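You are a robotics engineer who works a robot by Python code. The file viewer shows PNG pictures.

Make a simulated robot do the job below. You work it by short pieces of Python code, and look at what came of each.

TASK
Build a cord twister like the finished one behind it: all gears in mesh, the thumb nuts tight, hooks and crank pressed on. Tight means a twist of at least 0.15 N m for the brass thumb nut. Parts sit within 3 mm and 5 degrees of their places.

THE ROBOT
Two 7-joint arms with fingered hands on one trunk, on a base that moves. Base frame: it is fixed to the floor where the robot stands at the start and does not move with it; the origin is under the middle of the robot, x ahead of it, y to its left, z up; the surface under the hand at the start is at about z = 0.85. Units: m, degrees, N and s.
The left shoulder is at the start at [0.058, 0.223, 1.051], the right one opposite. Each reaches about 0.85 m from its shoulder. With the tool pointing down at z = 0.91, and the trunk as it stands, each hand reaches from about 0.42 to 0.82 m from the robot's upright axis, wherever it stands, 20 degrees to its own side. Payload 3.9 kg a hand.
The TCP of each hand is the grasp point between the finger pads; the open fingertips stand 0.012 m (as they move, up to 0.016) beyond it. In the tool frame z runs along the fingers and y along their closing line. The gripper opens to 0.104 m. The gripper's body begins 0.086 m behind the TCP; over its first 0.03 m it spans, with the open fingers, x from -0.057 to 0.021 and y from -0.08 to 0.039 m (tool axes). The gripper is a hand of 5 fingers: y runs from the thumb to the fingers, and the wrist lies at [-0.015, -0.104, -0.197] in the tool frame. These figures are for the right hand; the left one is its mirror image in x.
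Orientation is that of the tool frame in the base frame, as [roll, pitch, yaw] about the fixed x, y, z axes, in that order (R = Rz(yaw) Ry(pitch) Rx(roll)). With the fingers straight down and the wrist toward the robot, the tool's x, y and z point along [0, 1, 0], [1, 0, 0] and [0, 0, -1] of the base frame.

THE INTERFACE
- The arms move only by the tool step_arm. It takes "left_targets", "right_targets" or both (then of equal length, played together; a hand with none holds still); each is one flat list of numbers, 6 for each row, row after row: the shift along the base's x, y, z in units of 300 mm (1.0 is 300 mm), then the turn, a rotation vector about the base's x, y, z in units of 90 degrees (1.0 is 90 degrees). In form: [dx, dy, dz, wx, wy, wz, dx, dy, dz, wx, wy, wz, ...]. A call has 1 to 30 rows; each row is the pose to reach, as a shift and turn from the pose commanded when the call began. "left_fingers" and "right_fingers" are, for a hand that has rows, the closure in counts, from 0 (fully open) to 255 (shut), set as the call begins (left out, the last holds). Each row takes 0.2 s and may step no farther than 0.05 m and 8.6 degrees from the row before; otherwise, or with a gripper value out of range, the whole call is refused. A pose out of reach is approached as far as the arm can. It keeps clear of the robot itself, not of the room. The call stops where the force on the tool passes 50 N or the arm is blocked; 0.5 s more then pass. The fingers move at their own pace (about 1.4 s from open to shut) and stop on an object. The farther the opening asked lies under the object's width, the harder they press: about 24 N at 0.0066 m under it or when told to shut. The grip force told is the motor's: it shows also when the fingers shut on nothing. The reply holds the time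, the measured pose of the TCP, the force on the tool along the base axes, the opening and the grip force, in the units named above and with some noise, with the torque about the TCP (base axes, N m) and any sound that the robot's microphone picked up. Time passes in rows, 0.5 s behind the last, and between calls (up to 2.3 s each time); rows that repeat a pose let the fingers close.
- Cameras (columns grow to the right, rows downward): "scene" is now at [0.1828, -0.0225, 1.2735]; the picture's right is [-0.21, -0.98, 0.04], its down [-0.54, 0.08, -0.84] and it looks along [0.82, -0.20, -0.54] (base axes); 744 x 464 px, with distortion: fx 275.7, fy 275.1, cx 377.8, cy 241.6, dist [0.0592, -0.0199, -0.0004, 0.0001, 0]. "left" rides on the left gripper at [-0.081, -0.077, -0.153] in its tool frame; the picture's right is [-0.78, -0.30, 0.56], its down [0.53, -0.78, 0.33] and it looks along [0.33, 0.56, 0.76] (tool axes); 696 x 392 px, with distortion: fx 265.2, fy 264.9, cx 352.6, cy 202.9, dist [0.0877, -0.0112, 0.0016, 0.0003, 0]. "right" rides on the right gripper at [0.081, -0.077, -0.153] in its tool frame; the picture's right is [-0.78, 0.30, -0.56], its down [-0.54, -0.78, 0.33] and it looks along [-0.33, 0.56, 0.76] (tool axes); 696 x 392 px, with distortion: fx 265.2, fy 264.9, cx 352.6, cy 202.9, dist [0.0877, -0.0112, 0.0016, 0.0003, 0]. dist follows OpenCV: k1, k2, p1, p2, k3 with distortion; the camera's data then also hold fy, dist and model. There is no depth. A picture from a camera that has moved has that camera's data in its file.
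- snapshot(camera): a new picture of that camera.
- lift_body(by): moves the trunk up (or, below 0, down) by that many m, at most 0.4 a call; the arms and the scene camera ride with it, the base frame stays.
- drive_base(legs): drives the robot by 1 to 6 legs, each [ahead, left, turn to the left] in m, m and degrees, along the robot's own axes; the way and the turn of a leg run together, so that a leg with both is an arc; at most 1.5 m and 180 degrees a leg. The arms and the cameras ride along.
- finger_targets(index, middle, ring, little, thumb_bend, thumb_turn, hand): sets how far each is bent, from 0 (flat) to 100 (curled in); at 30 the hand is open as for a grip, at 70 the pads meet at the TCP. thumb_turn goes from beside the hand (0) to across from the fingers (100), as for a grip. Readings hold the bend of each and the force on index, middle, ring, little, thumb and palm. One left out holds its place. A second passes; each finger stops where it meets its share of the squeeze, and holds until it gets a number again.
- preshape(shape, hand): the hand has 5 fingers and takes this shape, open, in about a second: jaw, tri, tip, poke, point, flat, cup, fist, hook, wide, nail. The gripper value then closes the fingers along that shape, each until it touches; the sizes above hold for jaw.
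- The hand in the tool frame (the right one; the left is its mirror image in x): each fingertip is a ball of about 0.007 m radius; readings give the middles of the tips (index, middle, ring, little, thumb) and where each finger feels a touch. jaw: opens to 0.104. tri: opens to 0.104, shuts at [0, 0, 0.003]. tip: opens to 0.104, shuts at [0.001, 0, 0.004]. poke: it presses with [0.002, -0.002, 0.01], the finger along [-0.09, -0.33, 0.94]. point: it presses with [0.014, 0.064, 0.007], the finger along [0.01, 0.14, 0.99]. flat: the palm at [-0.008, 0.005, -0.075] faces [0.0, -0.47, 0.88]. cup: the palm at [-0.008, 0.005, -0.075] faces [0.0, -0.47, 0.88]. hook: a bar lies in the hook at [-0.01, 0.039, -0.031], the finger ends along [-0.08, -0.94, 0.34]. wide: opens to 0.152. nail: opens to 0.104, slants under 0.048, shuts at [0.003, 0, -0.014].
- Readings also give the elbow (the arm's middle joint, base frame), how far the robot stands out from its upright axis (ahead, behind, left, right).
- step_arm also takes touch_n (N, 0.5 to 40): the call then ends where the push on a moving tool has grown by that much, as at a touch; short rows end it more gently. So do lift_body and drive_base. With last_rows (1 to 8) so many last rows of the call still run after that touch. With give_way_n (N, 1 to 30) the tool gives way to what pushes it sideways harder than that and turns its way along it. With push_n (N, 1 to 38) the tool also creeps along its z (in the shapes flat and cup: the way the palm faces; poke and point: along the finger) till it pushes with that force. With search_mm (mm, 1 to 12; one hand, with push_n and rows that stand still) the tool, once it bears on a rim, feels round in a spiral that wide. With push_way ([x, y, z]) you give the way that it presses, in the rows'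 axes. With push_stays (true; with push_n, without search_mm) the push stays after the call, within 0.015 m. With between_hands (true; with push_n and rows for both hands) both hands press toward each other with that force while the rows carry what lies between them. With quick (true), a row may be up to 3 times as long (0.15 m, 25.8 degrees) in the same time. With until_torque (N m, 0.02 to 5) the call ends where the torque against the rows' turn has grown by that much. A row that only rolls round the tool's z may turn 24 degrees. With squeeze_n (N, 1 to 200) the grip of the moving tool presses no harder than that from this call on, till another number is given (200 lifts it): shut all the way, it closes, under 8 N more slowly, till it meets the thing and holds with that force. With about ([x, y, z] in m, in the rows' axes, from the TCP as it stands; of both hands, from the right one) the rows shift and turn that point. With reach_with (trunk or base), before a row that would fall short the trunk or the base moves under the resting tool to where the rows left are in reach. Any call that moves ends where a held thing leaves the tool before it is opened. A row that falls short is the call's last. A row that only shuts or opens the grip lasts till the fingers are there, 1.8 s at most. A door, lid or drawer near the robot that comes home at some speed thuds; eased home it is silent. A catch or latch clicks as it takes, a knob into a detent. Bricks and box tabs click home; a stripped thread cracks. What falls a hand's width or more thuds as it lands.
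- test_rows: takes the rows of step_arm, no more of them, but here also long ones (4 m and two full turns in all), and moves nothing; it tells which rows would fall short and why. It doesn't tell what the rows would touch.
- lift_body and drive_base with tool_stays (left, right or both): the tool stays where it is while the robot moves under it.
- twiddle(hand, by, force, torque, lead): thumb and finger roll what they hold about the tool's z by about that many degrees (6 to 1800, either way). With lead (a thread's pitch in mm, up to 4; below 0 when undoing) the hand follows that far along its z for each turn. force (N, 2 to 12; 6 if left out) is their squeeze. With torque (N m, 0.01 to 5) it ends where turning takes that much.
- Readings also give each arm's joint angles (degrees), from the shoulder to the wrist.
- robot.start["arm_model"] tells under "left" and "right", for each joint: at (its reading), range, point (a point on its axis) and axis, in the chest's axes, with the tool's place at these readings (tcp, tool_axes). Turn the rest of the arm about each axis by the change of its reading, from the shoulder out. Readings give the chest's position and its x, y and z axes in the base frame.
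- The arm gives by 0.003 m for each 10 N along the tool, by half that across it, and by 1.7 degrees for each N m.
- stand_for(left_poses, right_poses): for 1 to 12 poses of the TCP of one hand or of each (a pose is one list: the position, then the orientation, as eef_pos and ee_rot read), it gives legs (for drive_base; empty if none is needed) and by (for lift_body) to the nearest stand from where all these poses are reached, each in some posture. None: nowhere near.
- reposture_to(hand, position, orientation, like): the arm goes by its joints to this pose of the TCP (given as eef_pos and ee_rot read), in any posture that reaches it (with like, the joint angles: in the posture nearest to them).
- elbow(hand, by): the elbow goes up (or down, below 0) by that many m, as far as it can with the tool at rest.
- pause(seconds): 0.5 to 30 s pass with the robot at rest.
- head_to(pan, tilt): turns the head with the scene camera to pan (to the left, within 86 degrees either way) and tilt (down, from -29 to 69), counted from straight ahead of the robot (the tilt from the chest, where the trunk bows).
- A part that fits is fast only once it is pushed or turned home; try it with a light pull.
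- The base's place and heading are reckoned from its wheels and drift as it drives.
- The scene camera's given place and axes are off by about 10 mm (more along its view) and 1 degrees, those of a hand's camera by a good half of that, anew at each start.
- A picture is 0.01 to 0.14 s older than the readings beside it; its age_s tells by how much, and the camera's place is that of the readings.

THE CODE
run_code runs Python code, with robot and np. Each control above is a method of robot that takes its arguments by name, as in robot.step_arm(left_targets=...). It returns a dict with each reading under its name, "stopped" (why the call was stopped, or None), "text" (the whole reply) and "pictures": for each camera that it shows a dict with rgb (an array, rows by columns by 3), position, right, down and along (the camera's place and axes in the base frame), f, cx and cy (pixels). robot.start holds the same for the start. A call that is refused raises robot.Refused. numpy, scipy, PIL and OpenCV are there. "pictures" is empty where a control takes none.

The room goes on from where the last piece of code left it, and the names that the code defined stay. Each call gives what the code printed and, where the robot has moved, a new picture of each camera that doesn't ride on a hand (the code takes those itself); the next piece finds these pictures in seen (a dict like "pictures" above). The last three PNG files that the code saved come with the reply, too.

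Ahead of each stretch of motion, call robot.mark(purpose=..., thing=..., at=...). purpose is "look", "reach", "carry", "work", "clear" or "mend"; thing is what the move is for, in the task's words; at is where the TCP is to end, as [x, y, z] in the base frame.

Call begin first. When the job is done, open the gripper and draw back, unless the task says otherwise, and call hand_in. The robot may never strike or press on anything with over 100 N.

Request:
begin()

```text
The code runs in /workdir/runs/start0.
t: 0.0
left_eef_pos: [0.471, 0.226, 1.0915]
left_ee_rot: [-179.9, 0.0, 90.0]
left_wrist_force: [0.2, 0.5, 0.8]
left_moment: [0.0, -0.01, 0.0]
left_opening: 0.1036
left_grasp_force: 0.1
left_shape: jaw
left_bend: [30.0, 30.0, 30.0, 30.0, 30.0, 97.0]
left_finger forces: [0.0, 0.0, 0.1, 0.0, 0.0, 0.0]
left_fingertips: [[-0.0056, 0.058, 0.0031], [0.0104, 0.0588, 0.004], [0.0278, 0.0594, -0.0005], [0.043, 0.0565, -0.0189], [-0.0007, -0.0588, 0.002]]
left_joint angles: [103.8, 45.9, -45.4, 111.1, 74.6, -115.2, 52.9]
left_elbow: [0.2919, 0.4502, 1.0817]
right_eef_pos: [0.4267, -0.1859, 1.1415]
right_ee_rot: [-179.8, 0.1, 90.0]
right_wrist_force: [0.8, 0.0, -0.1]
right_moment: [0.0, 0.01, 0.04]
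right_opening: 0.1038
right_grasp_force: 0.0
right_shape: jaw
right_bend: [30.0, 30.0, 30.0, 30.0, 30.0, 97.0]
right_finger forces: [0.0, 0.0, 0.0, 0.0, 0.0, 0.0]
right_fingertips: [[0.0057, 0.0579, 0.0028], [-0.0113, 0.059, 0.0046], [-0.0283, 0.0588, 0.0007], [-0.0426, 0.057, -0.0191], [-0.0007, -0.0593, 0.0019]]
right_joint angles: [121.2, 43.6, -56.3, 110.7, -92.8, 115.2, -116.9]
right_elbow: [0.2837, -0.4381, 1.1537]
trunk travel left (down, up): [-0.175, 0.216]
robot x, y, heading: [0.0006, 0.0002, 0.1]
stands out: [0.547, 0.424, 0.528, 0.514]
chest position: [0.0208, 0.0003, 1.0577]
chest axes: [[0.9857, 0.0, -0.1683], [0.0, 1.0, -0.0001], [0.1683, 0.0001, 0.9857]]
head pan, tilt: [-12.3, 23.5]
at 0 s; pictures: scene
```

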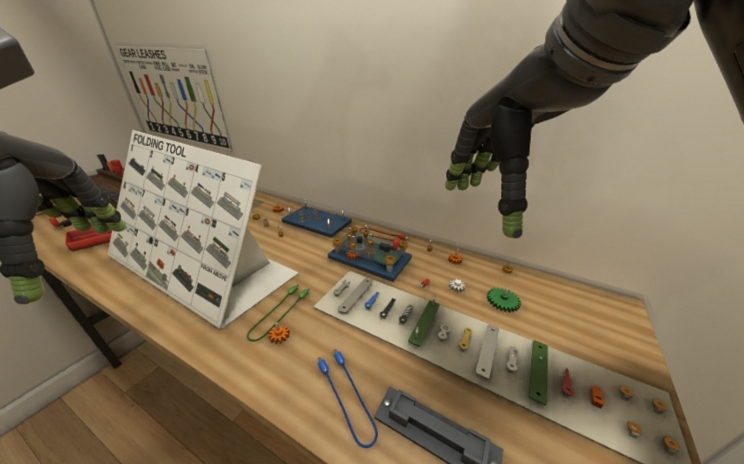

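```python
import numpy as np, cv2
from PIL import Image
print(robot.start.keys())
print({k:v for k,v in robot.start.items() if k not in ('pictures','text')})
def save(p,name,scale=2,crop=None):
    im=p['rgb']
    if crop: im=im[crop[1]:crop[3],crop[0]:crop[2]]
    im=cv2.resize(im,None,fx=scale,fy=scale,interpolation=cv2.INTER_CUBIC)
    Image.fromarray(im).save(name)
s=robot.snapshot(camera='scene'); print(s.keys()); p=s['pictures']['scene']; print({k:v for k,v in p.items() if k!='rgb'})
save(p,'a.png',5,(230,170,550,350))
l=robot.snapshot(camera='left')['pictures']['left']; save(l,'l.png')
r=robot.snapshot(camera='right')['pictures']['right']; save(r,'r.png')
```

```text
dict_keys(['stopped', 'text', 't', 'left_eef_pos', 'left_ee_rot', 'left_wrist_force', 'left_moment', 'left_opening', 'left_grasp_force', 'left_shape', 'left_bend', 'left_finger forces', 'left_fingertips', 'left_joint angles', 'left_elbow', 'right_eef_pos', 'right_ee_rot', 'right_wrist_force', 'right_moment', 'right_opening', 'right_grasp_force', 'right_shape', 'right_bend', 'right_finger forces', 'right_fingertips', 'right_joint angles', 'right_elbow', 'trunk travel left (down, up)', 'robot x, y, heading', 'stands out', 'chest position', 'chest axes', 'head pan, tilt', 'pictures', 'arm_model'])
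{'stopped': None, 't': 0.0, 'left_eef_pos': [0.471, 0.226, 1.0915], 'left_ee_rot': [-179.9, 0.0, 90.0], 'left_wrist_force': [0.2, 0.5, 0.8], 'left_moment': [0.0, -0.01, 0.0], 'left_opening': 0.1036, 'left_grasp_force': 0.1, 'left_shape': 'jaw', 'left_bend': [30.0, 30.0, 30.0, 30.0, 30.0, 97.0], 'left_finger forces': [0.0, 0.0, 0.1, 0.0, 0.0, 0.0], 'left_fingertips': [[-0.0056, 0.058, 0.0031], [0.0104, 0.0588, 0.004], [0.0278, 0.0594, -0.0005], [0.043, 0.0565, -0.0189], [-0.0007, -0.0588, 0.002]], 'left_joint angles': [103.8, 45.9, -45.4, 111.1, 74.6, -115.2, 52.9], 'left_elbow': [0.2919, 0.4502, 1.0817], 'right_eef_pos': [0.4267, -0.1859, 1.1415], 'right_ee_rot': [-179.8, 0.1, 90.0], 'right_wrist_force': [0.8, 0.0, -0.1], 'right_moment': [0.0, 0.01, 0.04], 'right_opening': 0.1038, 'right_grasp_force': 0.0, 'right_shape': 'jaw', 'right_bend': [30.0, 30.0, 30.0, 30.0, 30.0, 97.0], 'right_finger forces': [0.0, 0.0, 0.0, 0.0, 0.0, 0.0], 'right_fingertips': [[0.0057, 0.0579, 0.0028], [-0.0113, 0.059, 0.0046], [-0.0283, 0.0588, 0.0007], [-0.0426, 0.057, -0.0191], [-0.0007, -0.0593, 0.0019]], 'right_joint angles': [121.2, 43.6, -56.3, 110.7, -92.8, 115.2, -116.9], 'right_elbow': [0.2837, -0.4381, 1.1537], 'trunk travel left (down, up)': [-0.175, 0.216], 'robot x, y, heading': [0.0006, 0.0002, 0.1], 'stands out': [0.547, 0.424, 0.528, 0.514], 'chest position': [0.0208, 0.0003, 1.0577], 'chest axes': [[0.9857, 0.0, -0.1683], [0.0, 1.0, -0.0001], [0.1683, 0.0001, 0.9857]], 'head pan, tilt': [-12.3, 23.5], 'arm_model': {'left': {'at': [103.75, 45.94, -45.44, 111.13, 74.62, -115.24, 52.88], 'range': [[-66.0, 170.0], [-23.0, 147.0], [-147.0, 147.0], [2.0, 144.0], [-164.0, 164.0], [-115.0, 115.0], [-172.0, 172.0]], 'point': [[0.0381, 0.1534, 0.0004], [0.0381, 0.2229, 0.0004], [0.1044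, 0.2935, 0.0168], [0.2658, 0.4484, 0.0711], [0.287, 0.3884, 0.1467], [0.3001, 0.2401, 0.2885], [0.3401, 0.2401, 0.2508]], 'axis': [[0.0, -1.0, -0.0001], [-0.2394, -0.0001, 0.9709], [-0.6752, -0.7186, -0.1666], [0.6601, -0.4878, -0.5712], [-0.0637, 0.7213, -0.6897], [-0.5466, -0.6034, -0.5806], [-0.7281, -0.0001, 0.6855]], 'slides': [False, False, False, False, False, False, False], 'tcp': [0.4363, 0.2251, 0.1118], 'tool_axes': [[0.0, 1.0, 0.0001], [0.9856, 0.0, 0.169], [0.169, 0.0001, -0.9856]]}, 'right': {'at': [121.23, 43.63, -56.27, 110.71, -92.8, 115.23, -116.86], 'range': [[-66.0, 170.0], [-23.0, 147.0], [-147.0, 147.0], [2.0, 144.0], [-164.0, 164.0], [-115.0, 115.0], [-172.0, 172.0]], 'point': [[0.0381, -0.1537, 0.0004], [0.0381, -0.2232, 0.0004], [0.0988, -0.291, 0.0374], [0.2446, -0.4372, 0.1391], [0.2547, -0.3678, 0.2087], [0.2485, -0.2018, 0.33], [0.2885, -0.2018, 0.2923]], 'axis': [[0.0, -1.0, -0.0001], [0.52, 0.0001, -0.8541], [0.6183, -0.69, 0.3763], [-0.7597, -0.402, 0.5111], [-0.0302, 0.807, 0.5898], [-0.6117, 0.4517, -0.6494], [0.728, 0.0002, -0.6856]], 'slides': [False, False, False, False, False, False, False], 'tcp': [0.3847, -0.1868, 0.1532], 'tool_axes': [[-0.0002, 1.0, 0.0001], [0.9857, 0.0002, 0.1688], [0.1688, 0.0001, -0.9857]]}}}
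dict_keys(['stopped', 'text', 'taken', 'pictures'])
{'position': array([ 0.1828, -0.0225,  1.2735]), 'right': array([-0.21 , -0.977,  0.036]), 'down': array([-0.5383,  0.0848, -0.8385]), 'along': array([ 0.8162, -0.1955, -0.5438]), 'f': 275.7, 'cx': 377.8, 'cy': 241.6, 'fy': 275.1, 'dist': array([ 0.0592, -0.0199, -0.0004,  0.0001,  0.    ]), 'model': 'radial', 'age_s': 0.113}
at 0 s; pictures: a.png, l.png, r.png
```

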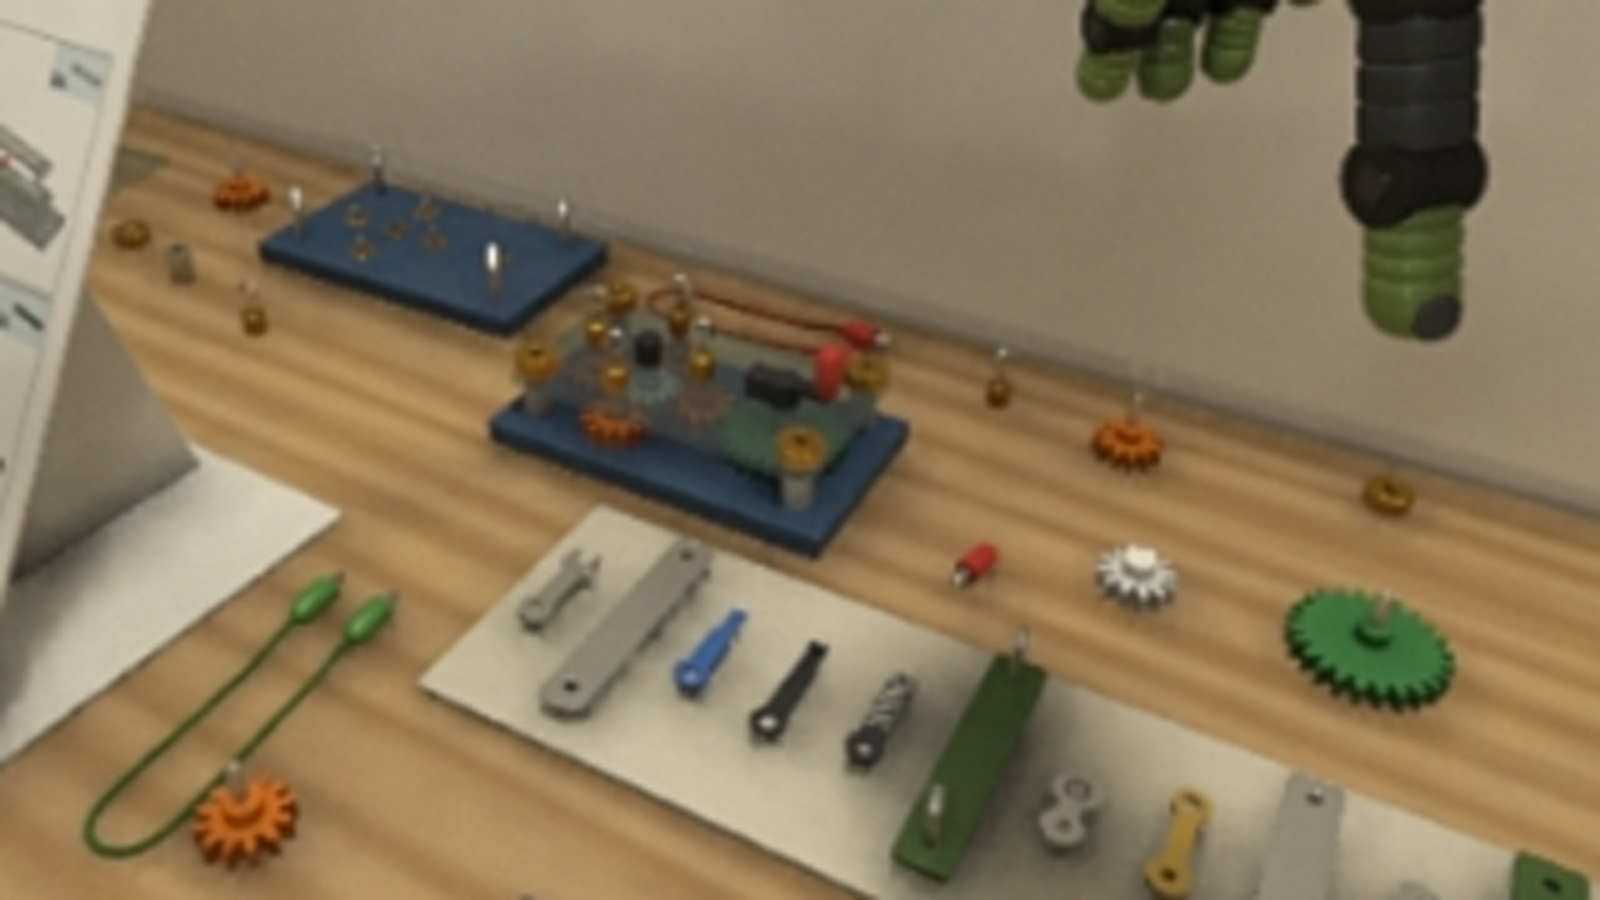

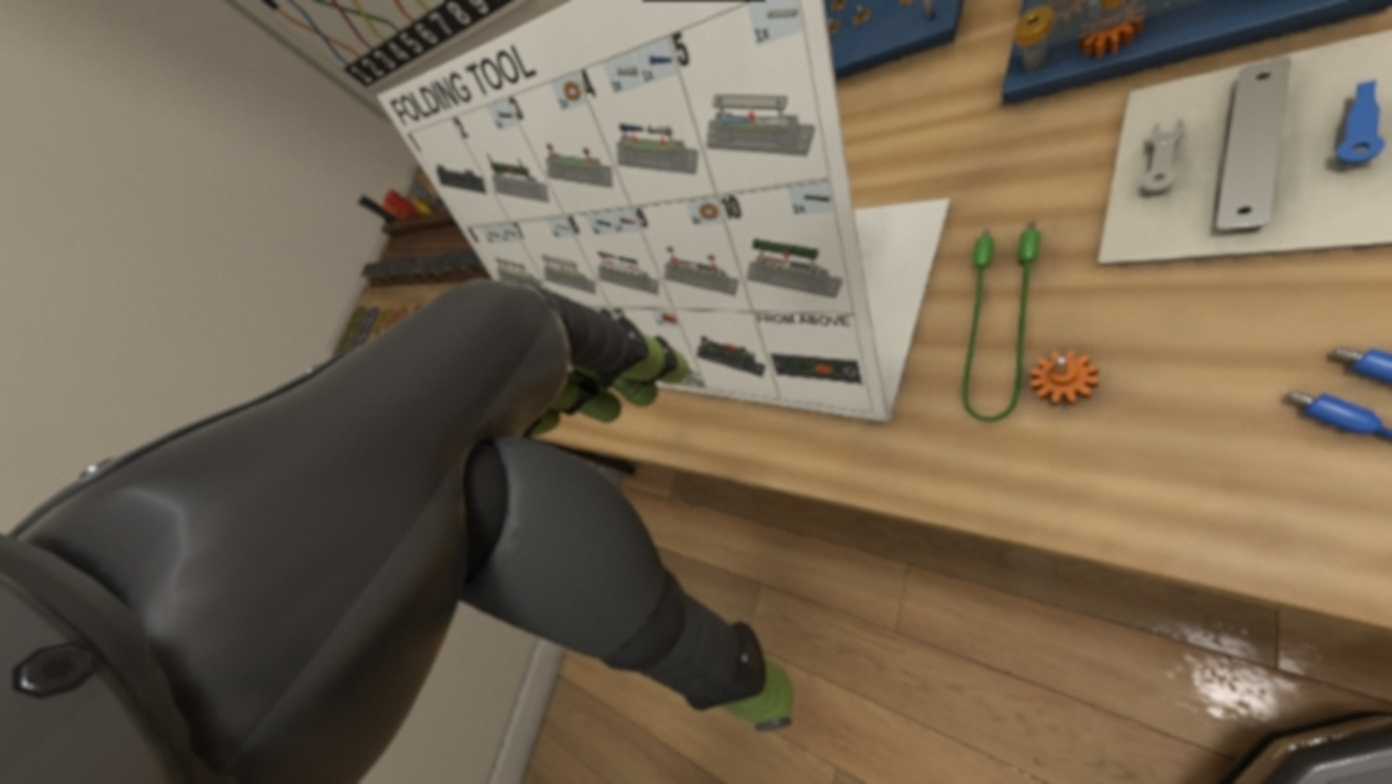

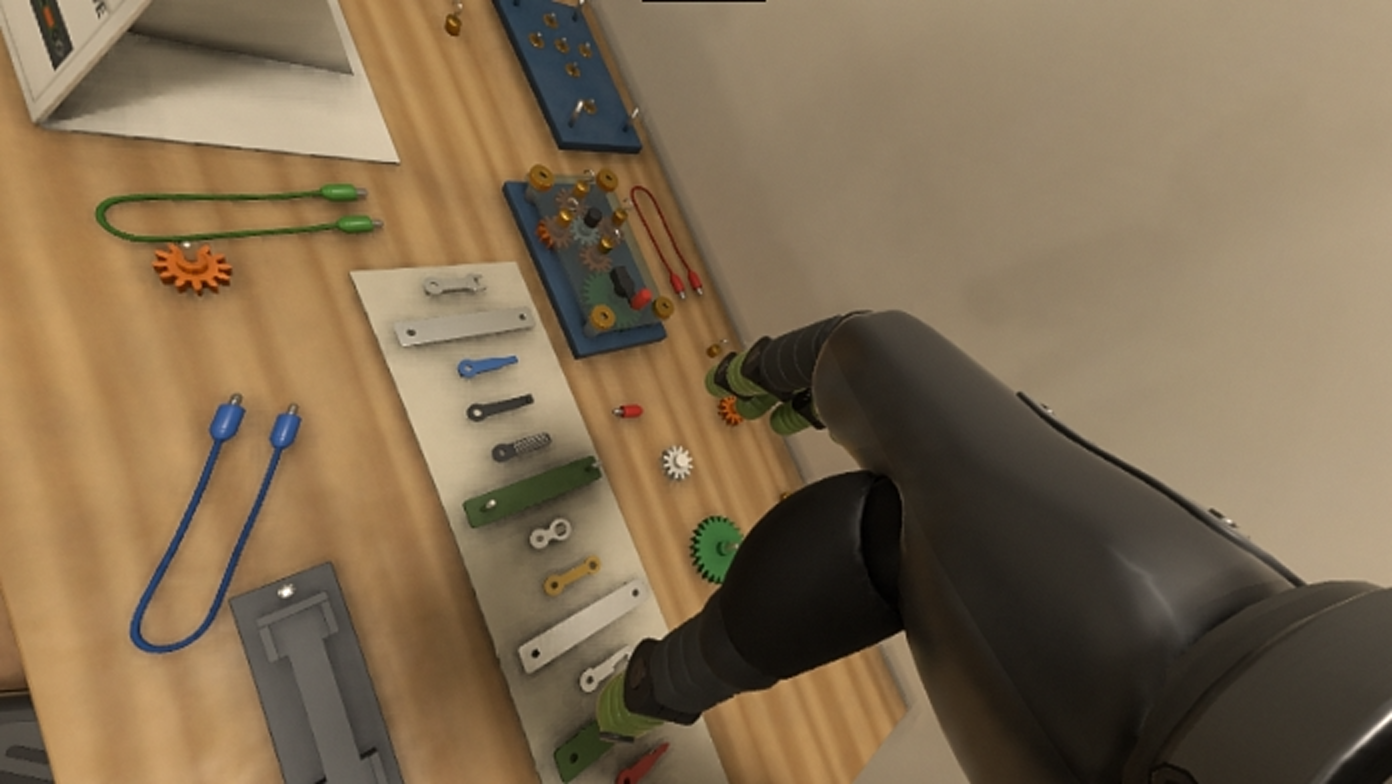

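```python
from scipy.spatial.transform import Rotation as Rot
def camK(p): return np.array([[p['f'],0,p['cx']],[0,p.get('fy',p['f']),p['cy']],[0,0,1]])
def camR(p):
    R=np.array([p['right'],p['down'],p['along']],float)
    u,_,vt=np.linalg.svd(R); return u@vt
def proj(p,X):
    X=np.atleast_2d(np.array(X,float)); c=(X-p['position'])@camR(p).T
    x=c[:,0]/c[:,2]; y=c[:,1]/c[:,2]; k1,k2,p1,p2,k3=p['dist']; r2=x*x+y*y
    f=1+k1*r2+k2*r2**2+k3*r2**3
    xd=x*f+2*p1*x*y+p2*(r2+2*x*x); yd=y*f+p1*(r2+2*y*y)+2*p2*x*y
    uv=np.stack([p['f']*xd+p['cx'],p['fy']*yd+p['cy']],1)
    uv[(c[:,2]<=0)|(r2>3.2)]=-1e4
    return uv
def ray(p,uv):
    n=cv2.undistortPointsIter(np.array(uv,float).reshape(-1,1,2),camK(p),np.array(p['dist']),None,None,(3,50,1e-9)).reshape(-1,2)
    d=np.c_[n,np.ones(len(n))]@camR(p); return d/np.linalg.norm(d,axis=1,keepdims=True)
def hit(p,uv,z=0.85):
    d=ray(p,uv); t=(z-p['position'][2])/d[:,2]; return p['position']+d*t[:,None]
def ortho(p,x0,x1,y0,y1,z=0.85,res=0.001,grid=0.05):
    xs=np.arange(x1,x0,-res); ys=np.arange(y1,y0,-res)
    XX,YY=np.meshgrid(xs,ys,indexing='ij')
    uv=proj(p,np.c_[XX.ravel(),YY.ravel(),np.full(XX.size,z)]).astype(np.float32).reshape(*XX.shape,2)
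    im=cv2.remap(p['rgb'],uv[...,0],uv[...,1],cv2.INTER_CUBIC)
    im=np.ascontiguousarray(im)
    if grid:
        for x in np.arange(np.ceil(x0/grid)*grid,x1,grid):
            r=int((x1-x)/res); cv2.line(im,(0,r),(8,r),(255,255,0),1); cv2.putText(im,'%.2f'%x,(10,r+4),0,0.4,(255,255,0),1)
            for y in np.arange(np.ceil(y0/grid)*grid,y1,grid):
                cv2.drawMarker(im,(int((y1-y)/res),r),(0,255,255),0,5)
        for y in np.arange(np.ceil(y0/grid)*grid,y1,grid):
            c=int((y1-y)/res); cv2.line(im,(c,0),(c,8),(255,255,0),1); cv2.putText(im,'%.2f'%y,(c-15,20),0,0.4,(255,255,0),1)
    return im
p0,l0,r0=p,l,r
Image.fromarray(ortho(p,0.2,1.4,-0.7,0.9,res=0.001,grid=0.1)).save('a.png')
save(p,'b.png',2)
```

```text
at 0 s; pictures: a.png, b.png
```

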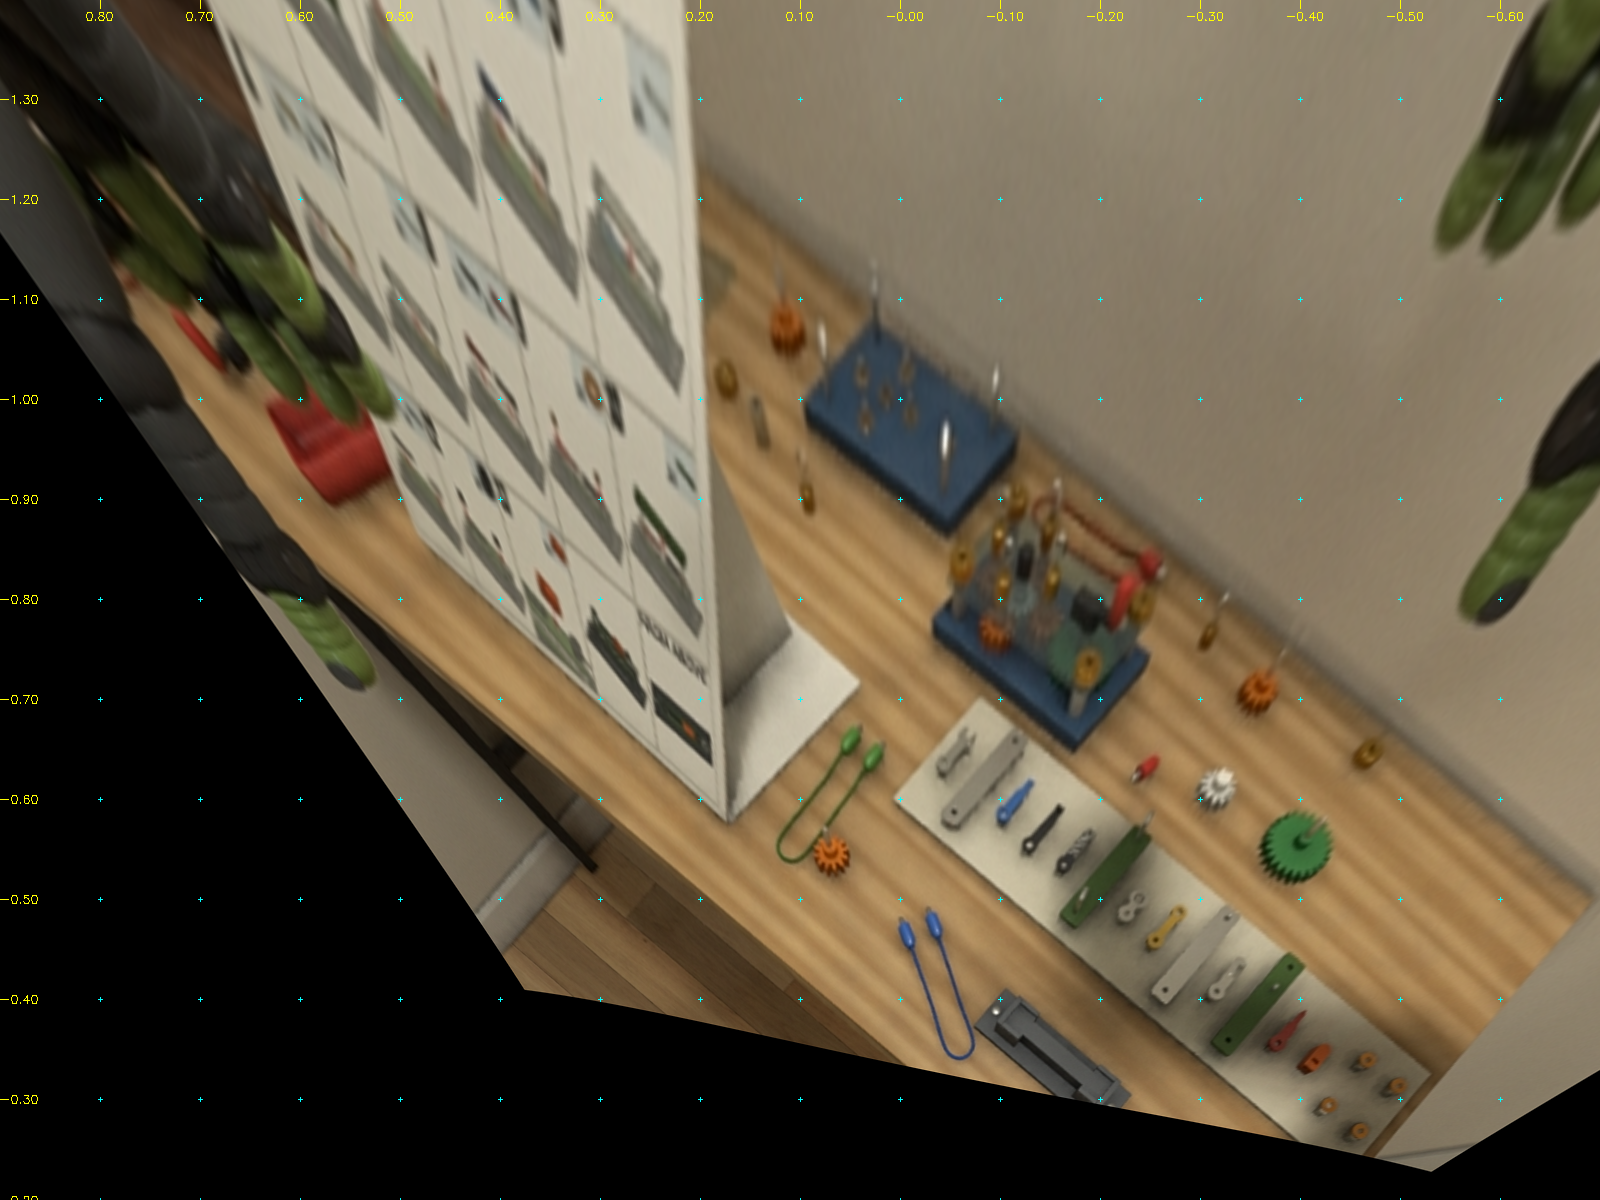

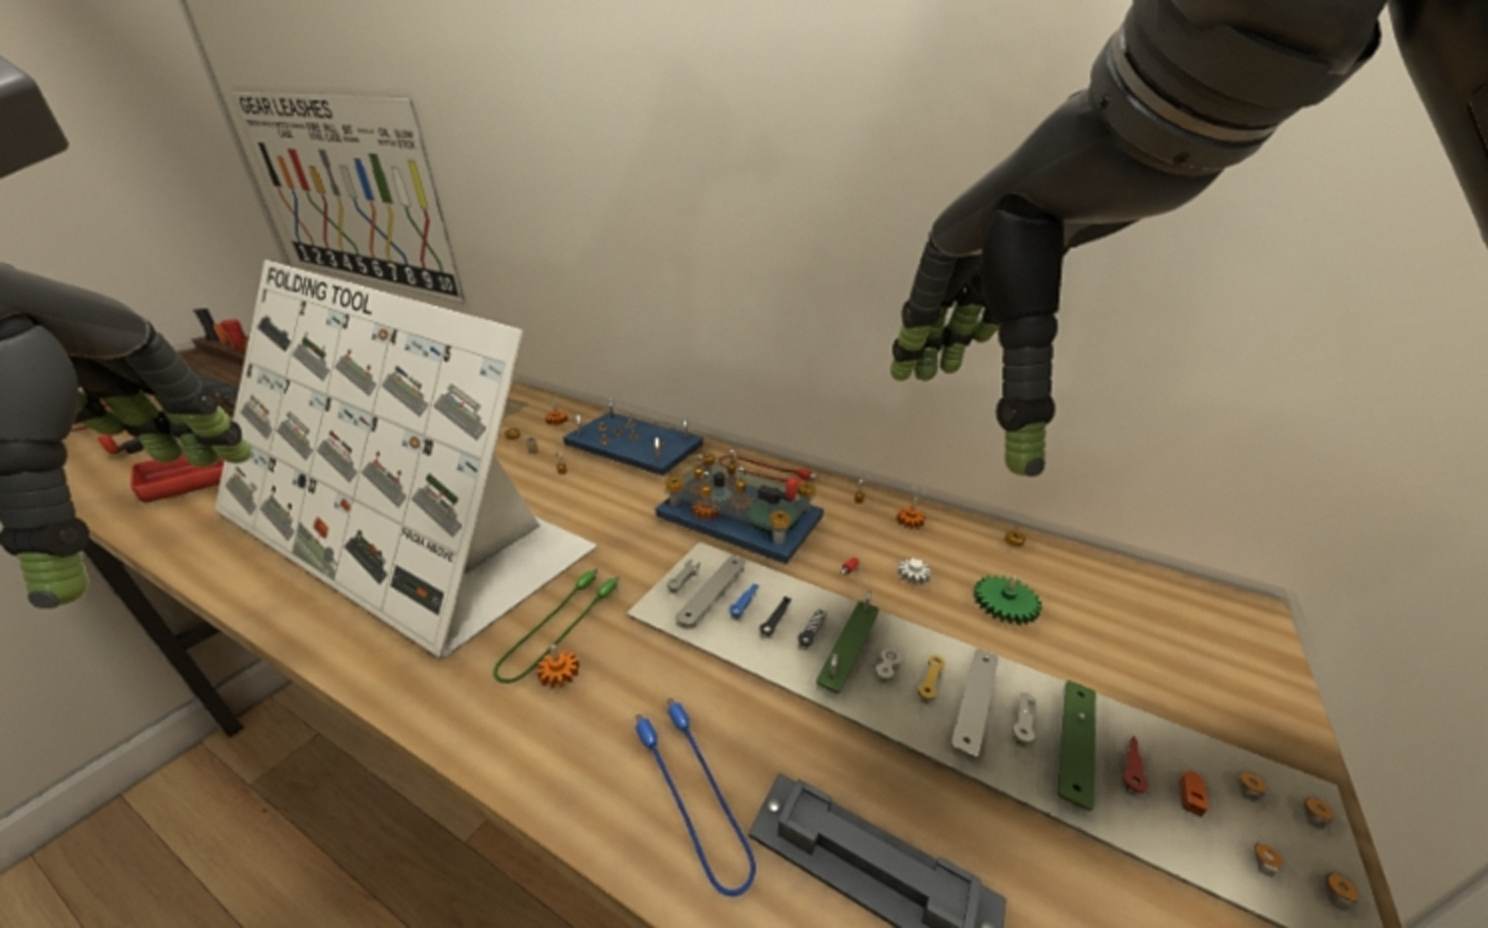

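```python
import time
robot.mark(purpose='look',thing='the parts of the cord twister behind the card',at=[0.43,-0.19,1.34])
o=robot.lift_body(by=0.2); print(o['text'])
o=robot.head_to(pan=12,tilt=33); print(o['text'])
p1=robot.snapshot(camera='scene')['pictures']['scene']; save(p1,'a.png',2)
l1=robot.snapshot(camera='left')['pictures']['left']; save(l1,'l.png')
r1=robot.snapshot(camera='right')['pictures']['right']; save(r1,'r.png')
```

```text
t: 3.1
left_eef_pos: [0.4716, 0.226, 1.2908]
left_ee_rot: [179.9, 0.1, 89.9]
left_wrist_force: [0.3, -0.7, -0.2]
left_moment: [0.0, -0.02, 0.02]
left_opening: 0.1036
left_grasp_force: 0.1
left_shape: jaw
left_bend: [30.0, 30.0, 30.0, 30.0, 30.0, 97.0]
left_finger forces: [0.0, 0.1, 0.0, 0.0, 0.0, 0.1]
left_fingertips: [[-0.0056, 0.058, 0.0031], [0.0104, 0.0588, 0.004], [0.0278, 0.0594, -0.0005], [0.043, 0.0565, -0.0189], [-0.0007, -0.0588, 0.002]]
left_joint angles: [88.4, 40.1, -41.2, 103.4, 64.4, -114.9, 45.0]
left_elbow: [0.27, 0.4247, 1.2666]
right_eef_pos: [0.428, -0.1863, 1.3417]
right_ee_rot: [-179.7, 0.0, 90.0]
right_wrist_force: [0.0, 0.0, 0.1]
right_moment: [-0.03, -0.01, -0.01]
right_opening: 0.1038
right_grasp_force: 0.1
right_shape: jaw
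right_bend: [30.0, 30.0, 30.0, 30.0, 30.0, 97.0]
right_finger forces: [0.1, 0.0, 0.0, 0.0, 0.0, 0.0]
right_fingertips: [[0.0057, 0.0579, 0.0028], [-0.0113, 0.059, 0.0046], [-0.0283, 0.0588, 0.0007], [-0.0426, 0.057, -0.0191], [-0.0007, -0.0593, 0.0019]]
right_joint angles: [109.3, 41.8, -59.3, 104.1, -98.7, 111.0, -122.9]
right_elbow: [0.2483, -0.4298, 1.353]
trunk travel left (down, up): [-0.375, 0.016]
robot x, y, heading: [0.0006, 0.0002, 0.1]
stands out: [0.548, 0.315, 0.504, 0.506]
chest position: [-0.0279, 0.0, 1.2582]
chest axes: [[1.0, 0.0, -0.0034], [0.0, 1.0, -0.0001], [0.0034, 0.0001, 1.0]]
head pan, tilt: [-12.3, 23.5]
t: 4.4
left_eef_pos: [0.4714, 0.2258, 1.2913]
left_ee_rot: [179.9, 0.1, 89.9]
left_wrist_force: [0.1, 0.9, -0.5]
left_moment: [0.04, 0.01, 0.01]
left_opening: 0.1036
left_grasp_force: 0.0
left_shape: jaw
left_bend: [30.0, 30.0, 30.0, 30.0, 30.0, 97.0]
left_finger forces: [0.0, 0.0, 0.0, 0.1, 0.0, 0.0]
left_fingertips: [[-0.0056, 0.058, 0.0031], [0.0104, 0.0588, 0.004], [0.0278, 0.0594, -0.0005], [0.043, 0.0565, -0.0189], [-0.0007, -0.0588, 0.002]]
left_joint angles: [88.4, 40.0, -41.2, 103.4, 64.4, -114.9, 45.0]
left_elbow: [0.27, 0.4247, 1.2666]
right_eef_pos: [0.4278, -0.1864, 1.3422]
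right_ee_rot: [-179.7, 0.0, 90.0]
right_wrist_force: [0.0, 0.2, 0.8]
right_moment: [0.01, 0.01, 0.02]
right_opening: 0.1038
right_grasp_force: 0.1
right_shape: jaw
right_bend: [30.0, 30.0, 30.0, 30.0, 30.0, 97.0]
right_finger forces: [0.0, 0.1, 0.0, 0.1, 0.1, 0.0]
right_fingertips: [[0.0057, 0.0579, 0.0028], [-0.0113, 0.059, 0.0046], [-0.0283, 0.0588, 0.0007], [-0.0426, 0.057, -0.0191], [-0.0007, -0.0593, 0.0019]]
right_joint angles: [109.4, 41.8, -59.3, 104.0, -98.7, 111.0, -122.9]
right_elbow: [0.2483, -0.4298, 1.353]
trunk travel left (down, up): [-0.375, 0.016]
robot x, y, heading: [0.0006, 0.0002, 0.1]
stands out: [0.548, 0.315, 0.504, 0.506]
chest position: [-0.0281, -0.0001, 1.2582]
chest axes: [[1.0, 0.0, -0.0032], [0.0, 1.0, -0.0001], [0.0032, 0.0001, 1.0]]
head pan, tilt: [12.0, 33.0]
at 4 s; pictures: scene, a.png, l.png, r.png
```

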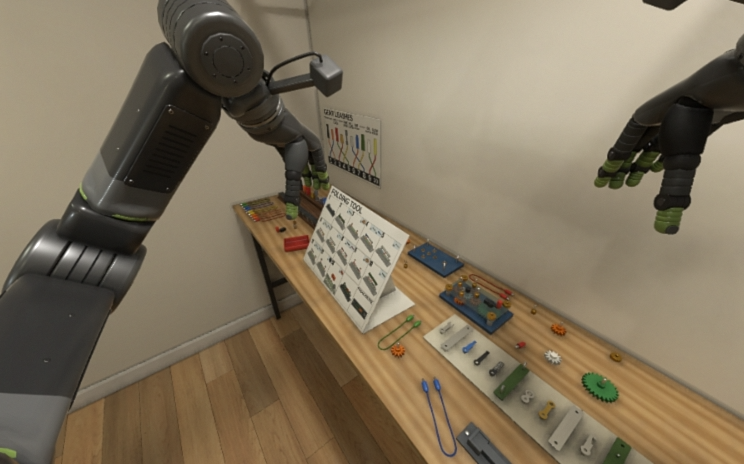

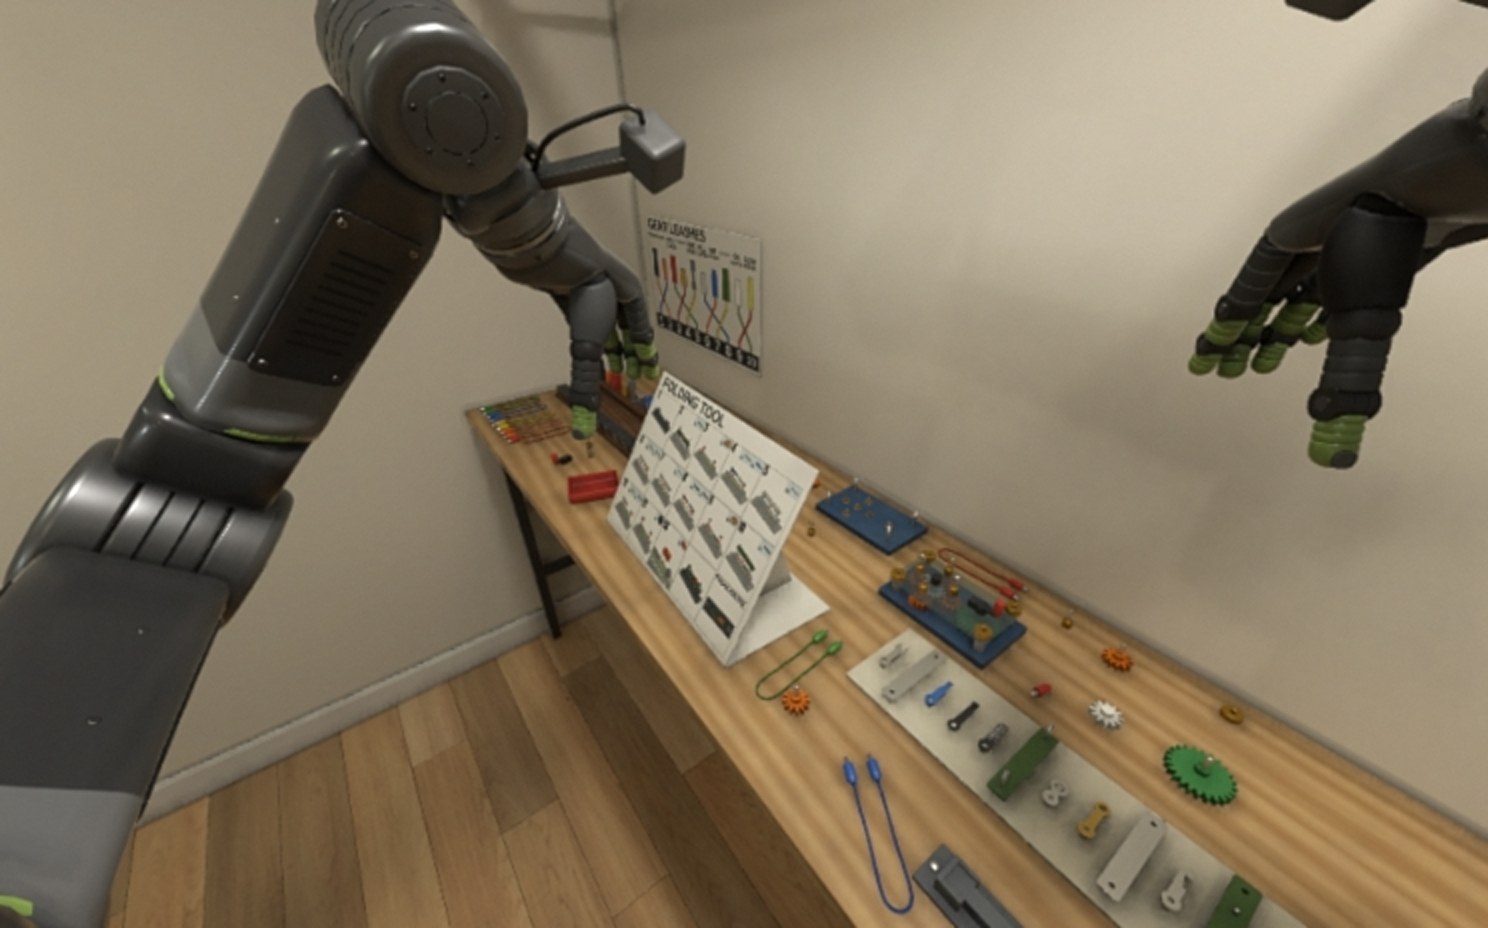

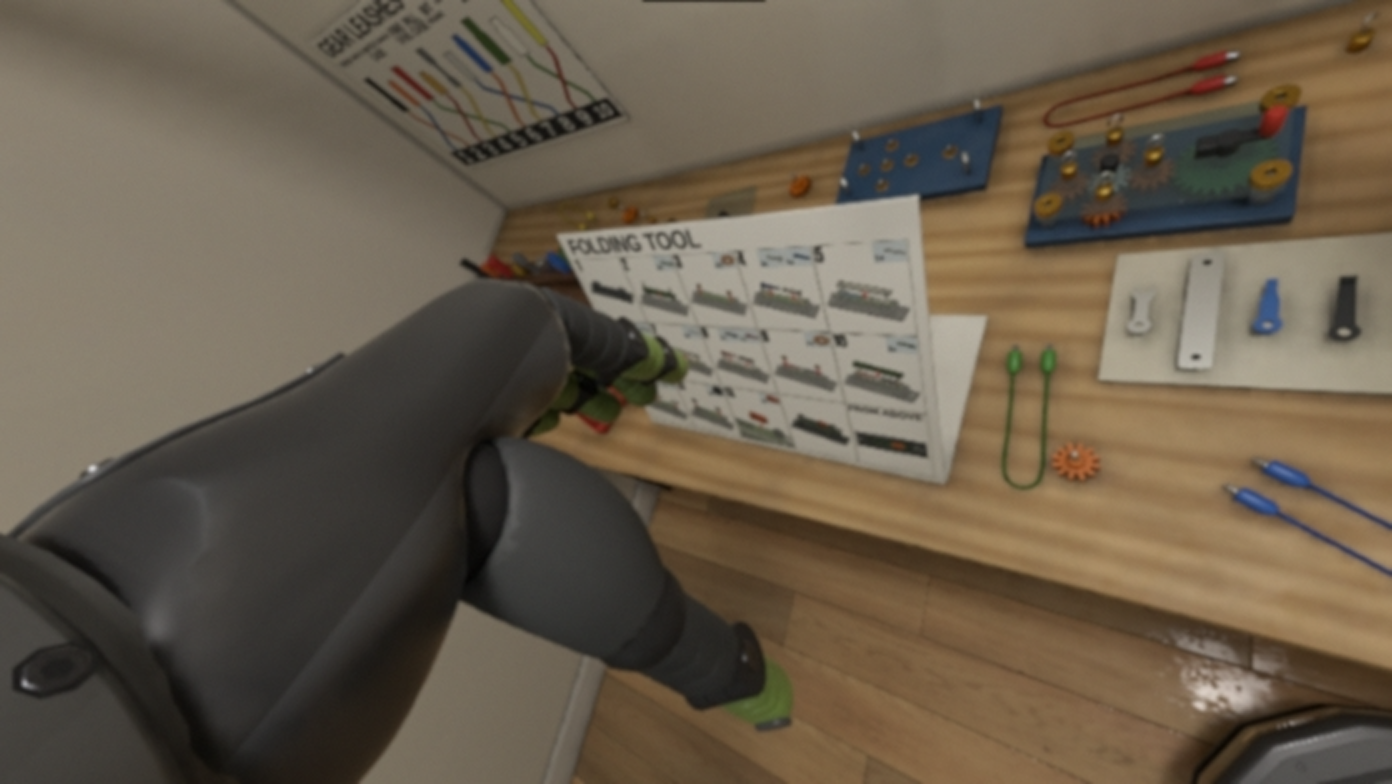

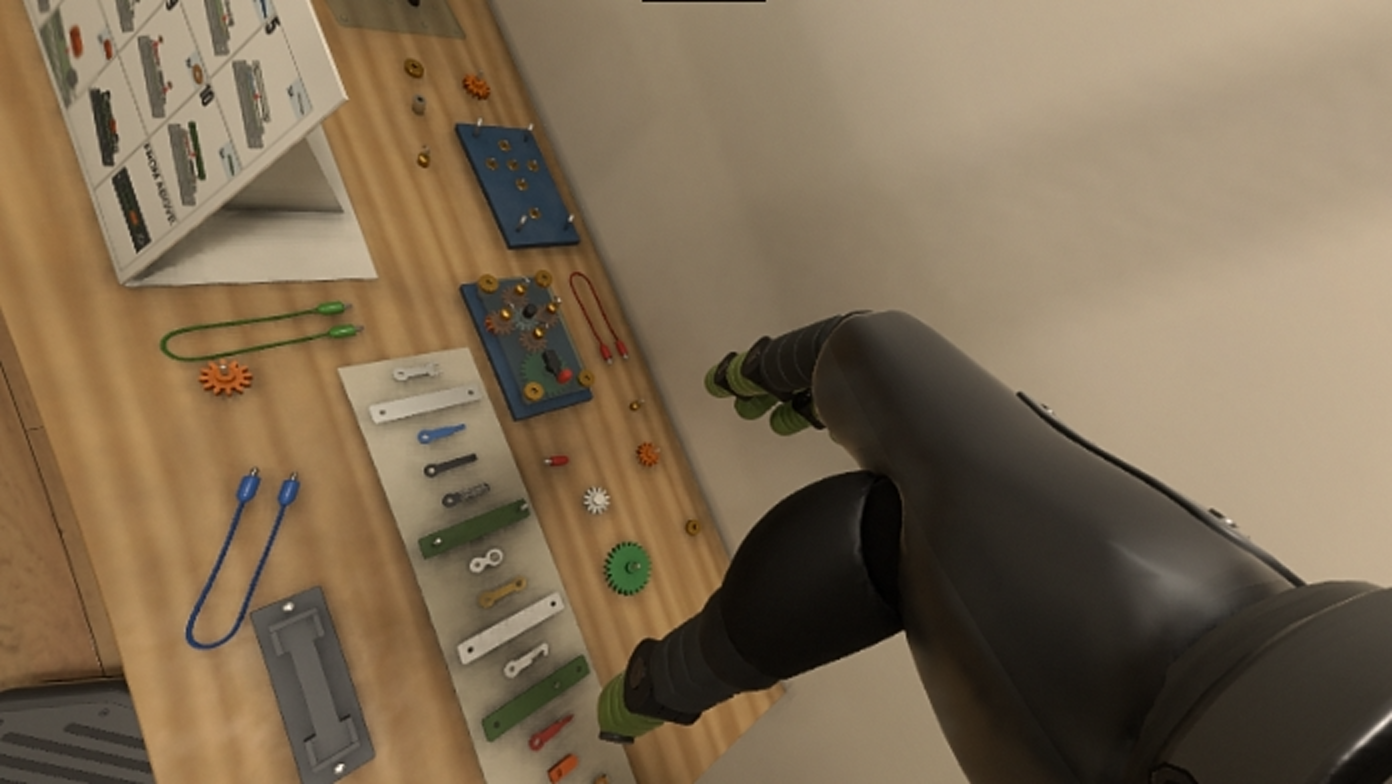

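```python
def tri(obs):
    A=np.zeros((3,3)); b=np.zeros(3); rs=[]
    for p,uv in obs:
        d=ray(p,uv)[0]; M=np.eye(3)-np.outer(d,d); A+=M; b+=M@p['position']
    X=np.linalg.solve(A,b)
    return X,[np.round(proj(p,X)[0]-np.array(uv),1) for p,uv in obs]
H=lambda u,v:((u-0.5)/2,(v-0.5)/2)
e=hit(p1,[H(465,410),H(855,925)]); print(e); d=e[0]-e[1]; print(np.degrees(np.arctan2(d[1],d[0]))-90)
e=hit(p0,[H(1295,597),H(560,392)]); print(e); d=e[1]-e[0]; print(np.degrees(np.arctan2(d[1],d[0]))-90)
TH=np.radians(-39.6)
def T(X):
    X=np.array(X,float); c,s=np.cos(TH),np.sin(TH); Y=X.copy(); Y[...,0]=c*X[...,0]+s*X[...,1]; Y[...,1]=-s*X[...,0]+c*X[...,1]; return Y
def B(X):
    X=np.array(X,float); c,s=np.cos(TH),np.sin(TH); Y=X.copy(); Y[...,0]=c*X[...,0]-s*X[...,1]; Y[...,1]=s*X[...,0]+c*X[...,1]; return Y
for nm,ob in [('card TR',[(p0,H(522,330)),(p1,H(819,472)),(l1,H(918,196)),(r1,H(347,97))]),('card TL',[(p0,H(266,260)),(p1,H(664,371)),(l1,H(558,234))]),('card BR',[(p0,H(441,657)),(p1,H(729,664)),(l1,H(945,485)),(r1,H(122,286))]),('card foot R',[(p0,H(596,547)),(p1,H(829,608)),(l1,H(986,316)),(r1,H(377,277))]),('green',[(p0,H(1008,598)),(p1,H(1200,773)),(r1,H(627,568))])]:
    X,res=tri(ob); print(nm,T(X).round(3),res)
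print('leg',T(hit(p1,H(557,637),0)), 'corner',T(hit(p1,H(465,410))))
print('base',hit(l1,[H(1200,770),H(1250,722),H(1340,708)],0.2), hit(r1,[H(0,690),H(120,683)],0.2))
def orthoT(p,x0,x1,y0,y1,z=0.85,res=0.001,grid=0.05):
    q=dict(p); 
    for k in ('position','right','down','along'): q[k]=T(p[k])
    return ortho(q,x0,x1,y0,y1,z,res,grid)
Image.fromarray(np.vstack([orthoT(q,0.2,0.9,-0.35,1.8,res=0.0012,grid=0.1) for q in (p1,l1,r1)])).save('a.png')
save(l1,'l.png',6,(220,60,520,130))
```

```text
[[ 1.22495951  1.0335222   0.85      ]
 [ 0.32344061 -0.02312447  0.85      ]]
-40.47043298667229
[[ 0.50293385 -0.71025422  0.85      ]
 [ 1.17495844  0.11433975  0.85      ]]
-39.179220130196526
card TR [0.473 0.483 1.122] [array([-3.6, -0.8]), array([-2.2,  0.1]), array([4.8, 0.1]), array([6.6, 1.3])]
card TL [0.517 0.931 1.107] [array([-0.8,  0.7]), array([-1. , -0.8]), array([ 1.9, -1.3])]
card BR [0.326 0.49  0.869] [array([-3.9, -0.9]), array([-3.9,  0.6]), array([ 5.3, -0.4]), array([8.5, 0.3])]
card foot R [0.513 0.484 0.861] [array([-3.1, -0.8]), array([-2.4,  0.1]), array([3.8, 0.8]), array([5.6, 1. ])]
green [0.632 0.055 0.891] [array([-1.9, -1.9]), array([-5. , -0.4]), array([2.8, 3.7])]
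leg [[0.33569022 1.52464303 0.        ]] corner [[0.28505568 1.57716112 0.85      ]]
base [[ 0.23851566  0.14511569  0.2       ]
 [ 0.27518667  0.05113618  0.2       ]
 [ 0.26653423 -0.04730071  0.2       ]] [[0.20789568 0.16980642 0.2       ]
 [0.2469415  0.0655737  0.2       ]]
at 4 s; pictures: a.png, l.png
```

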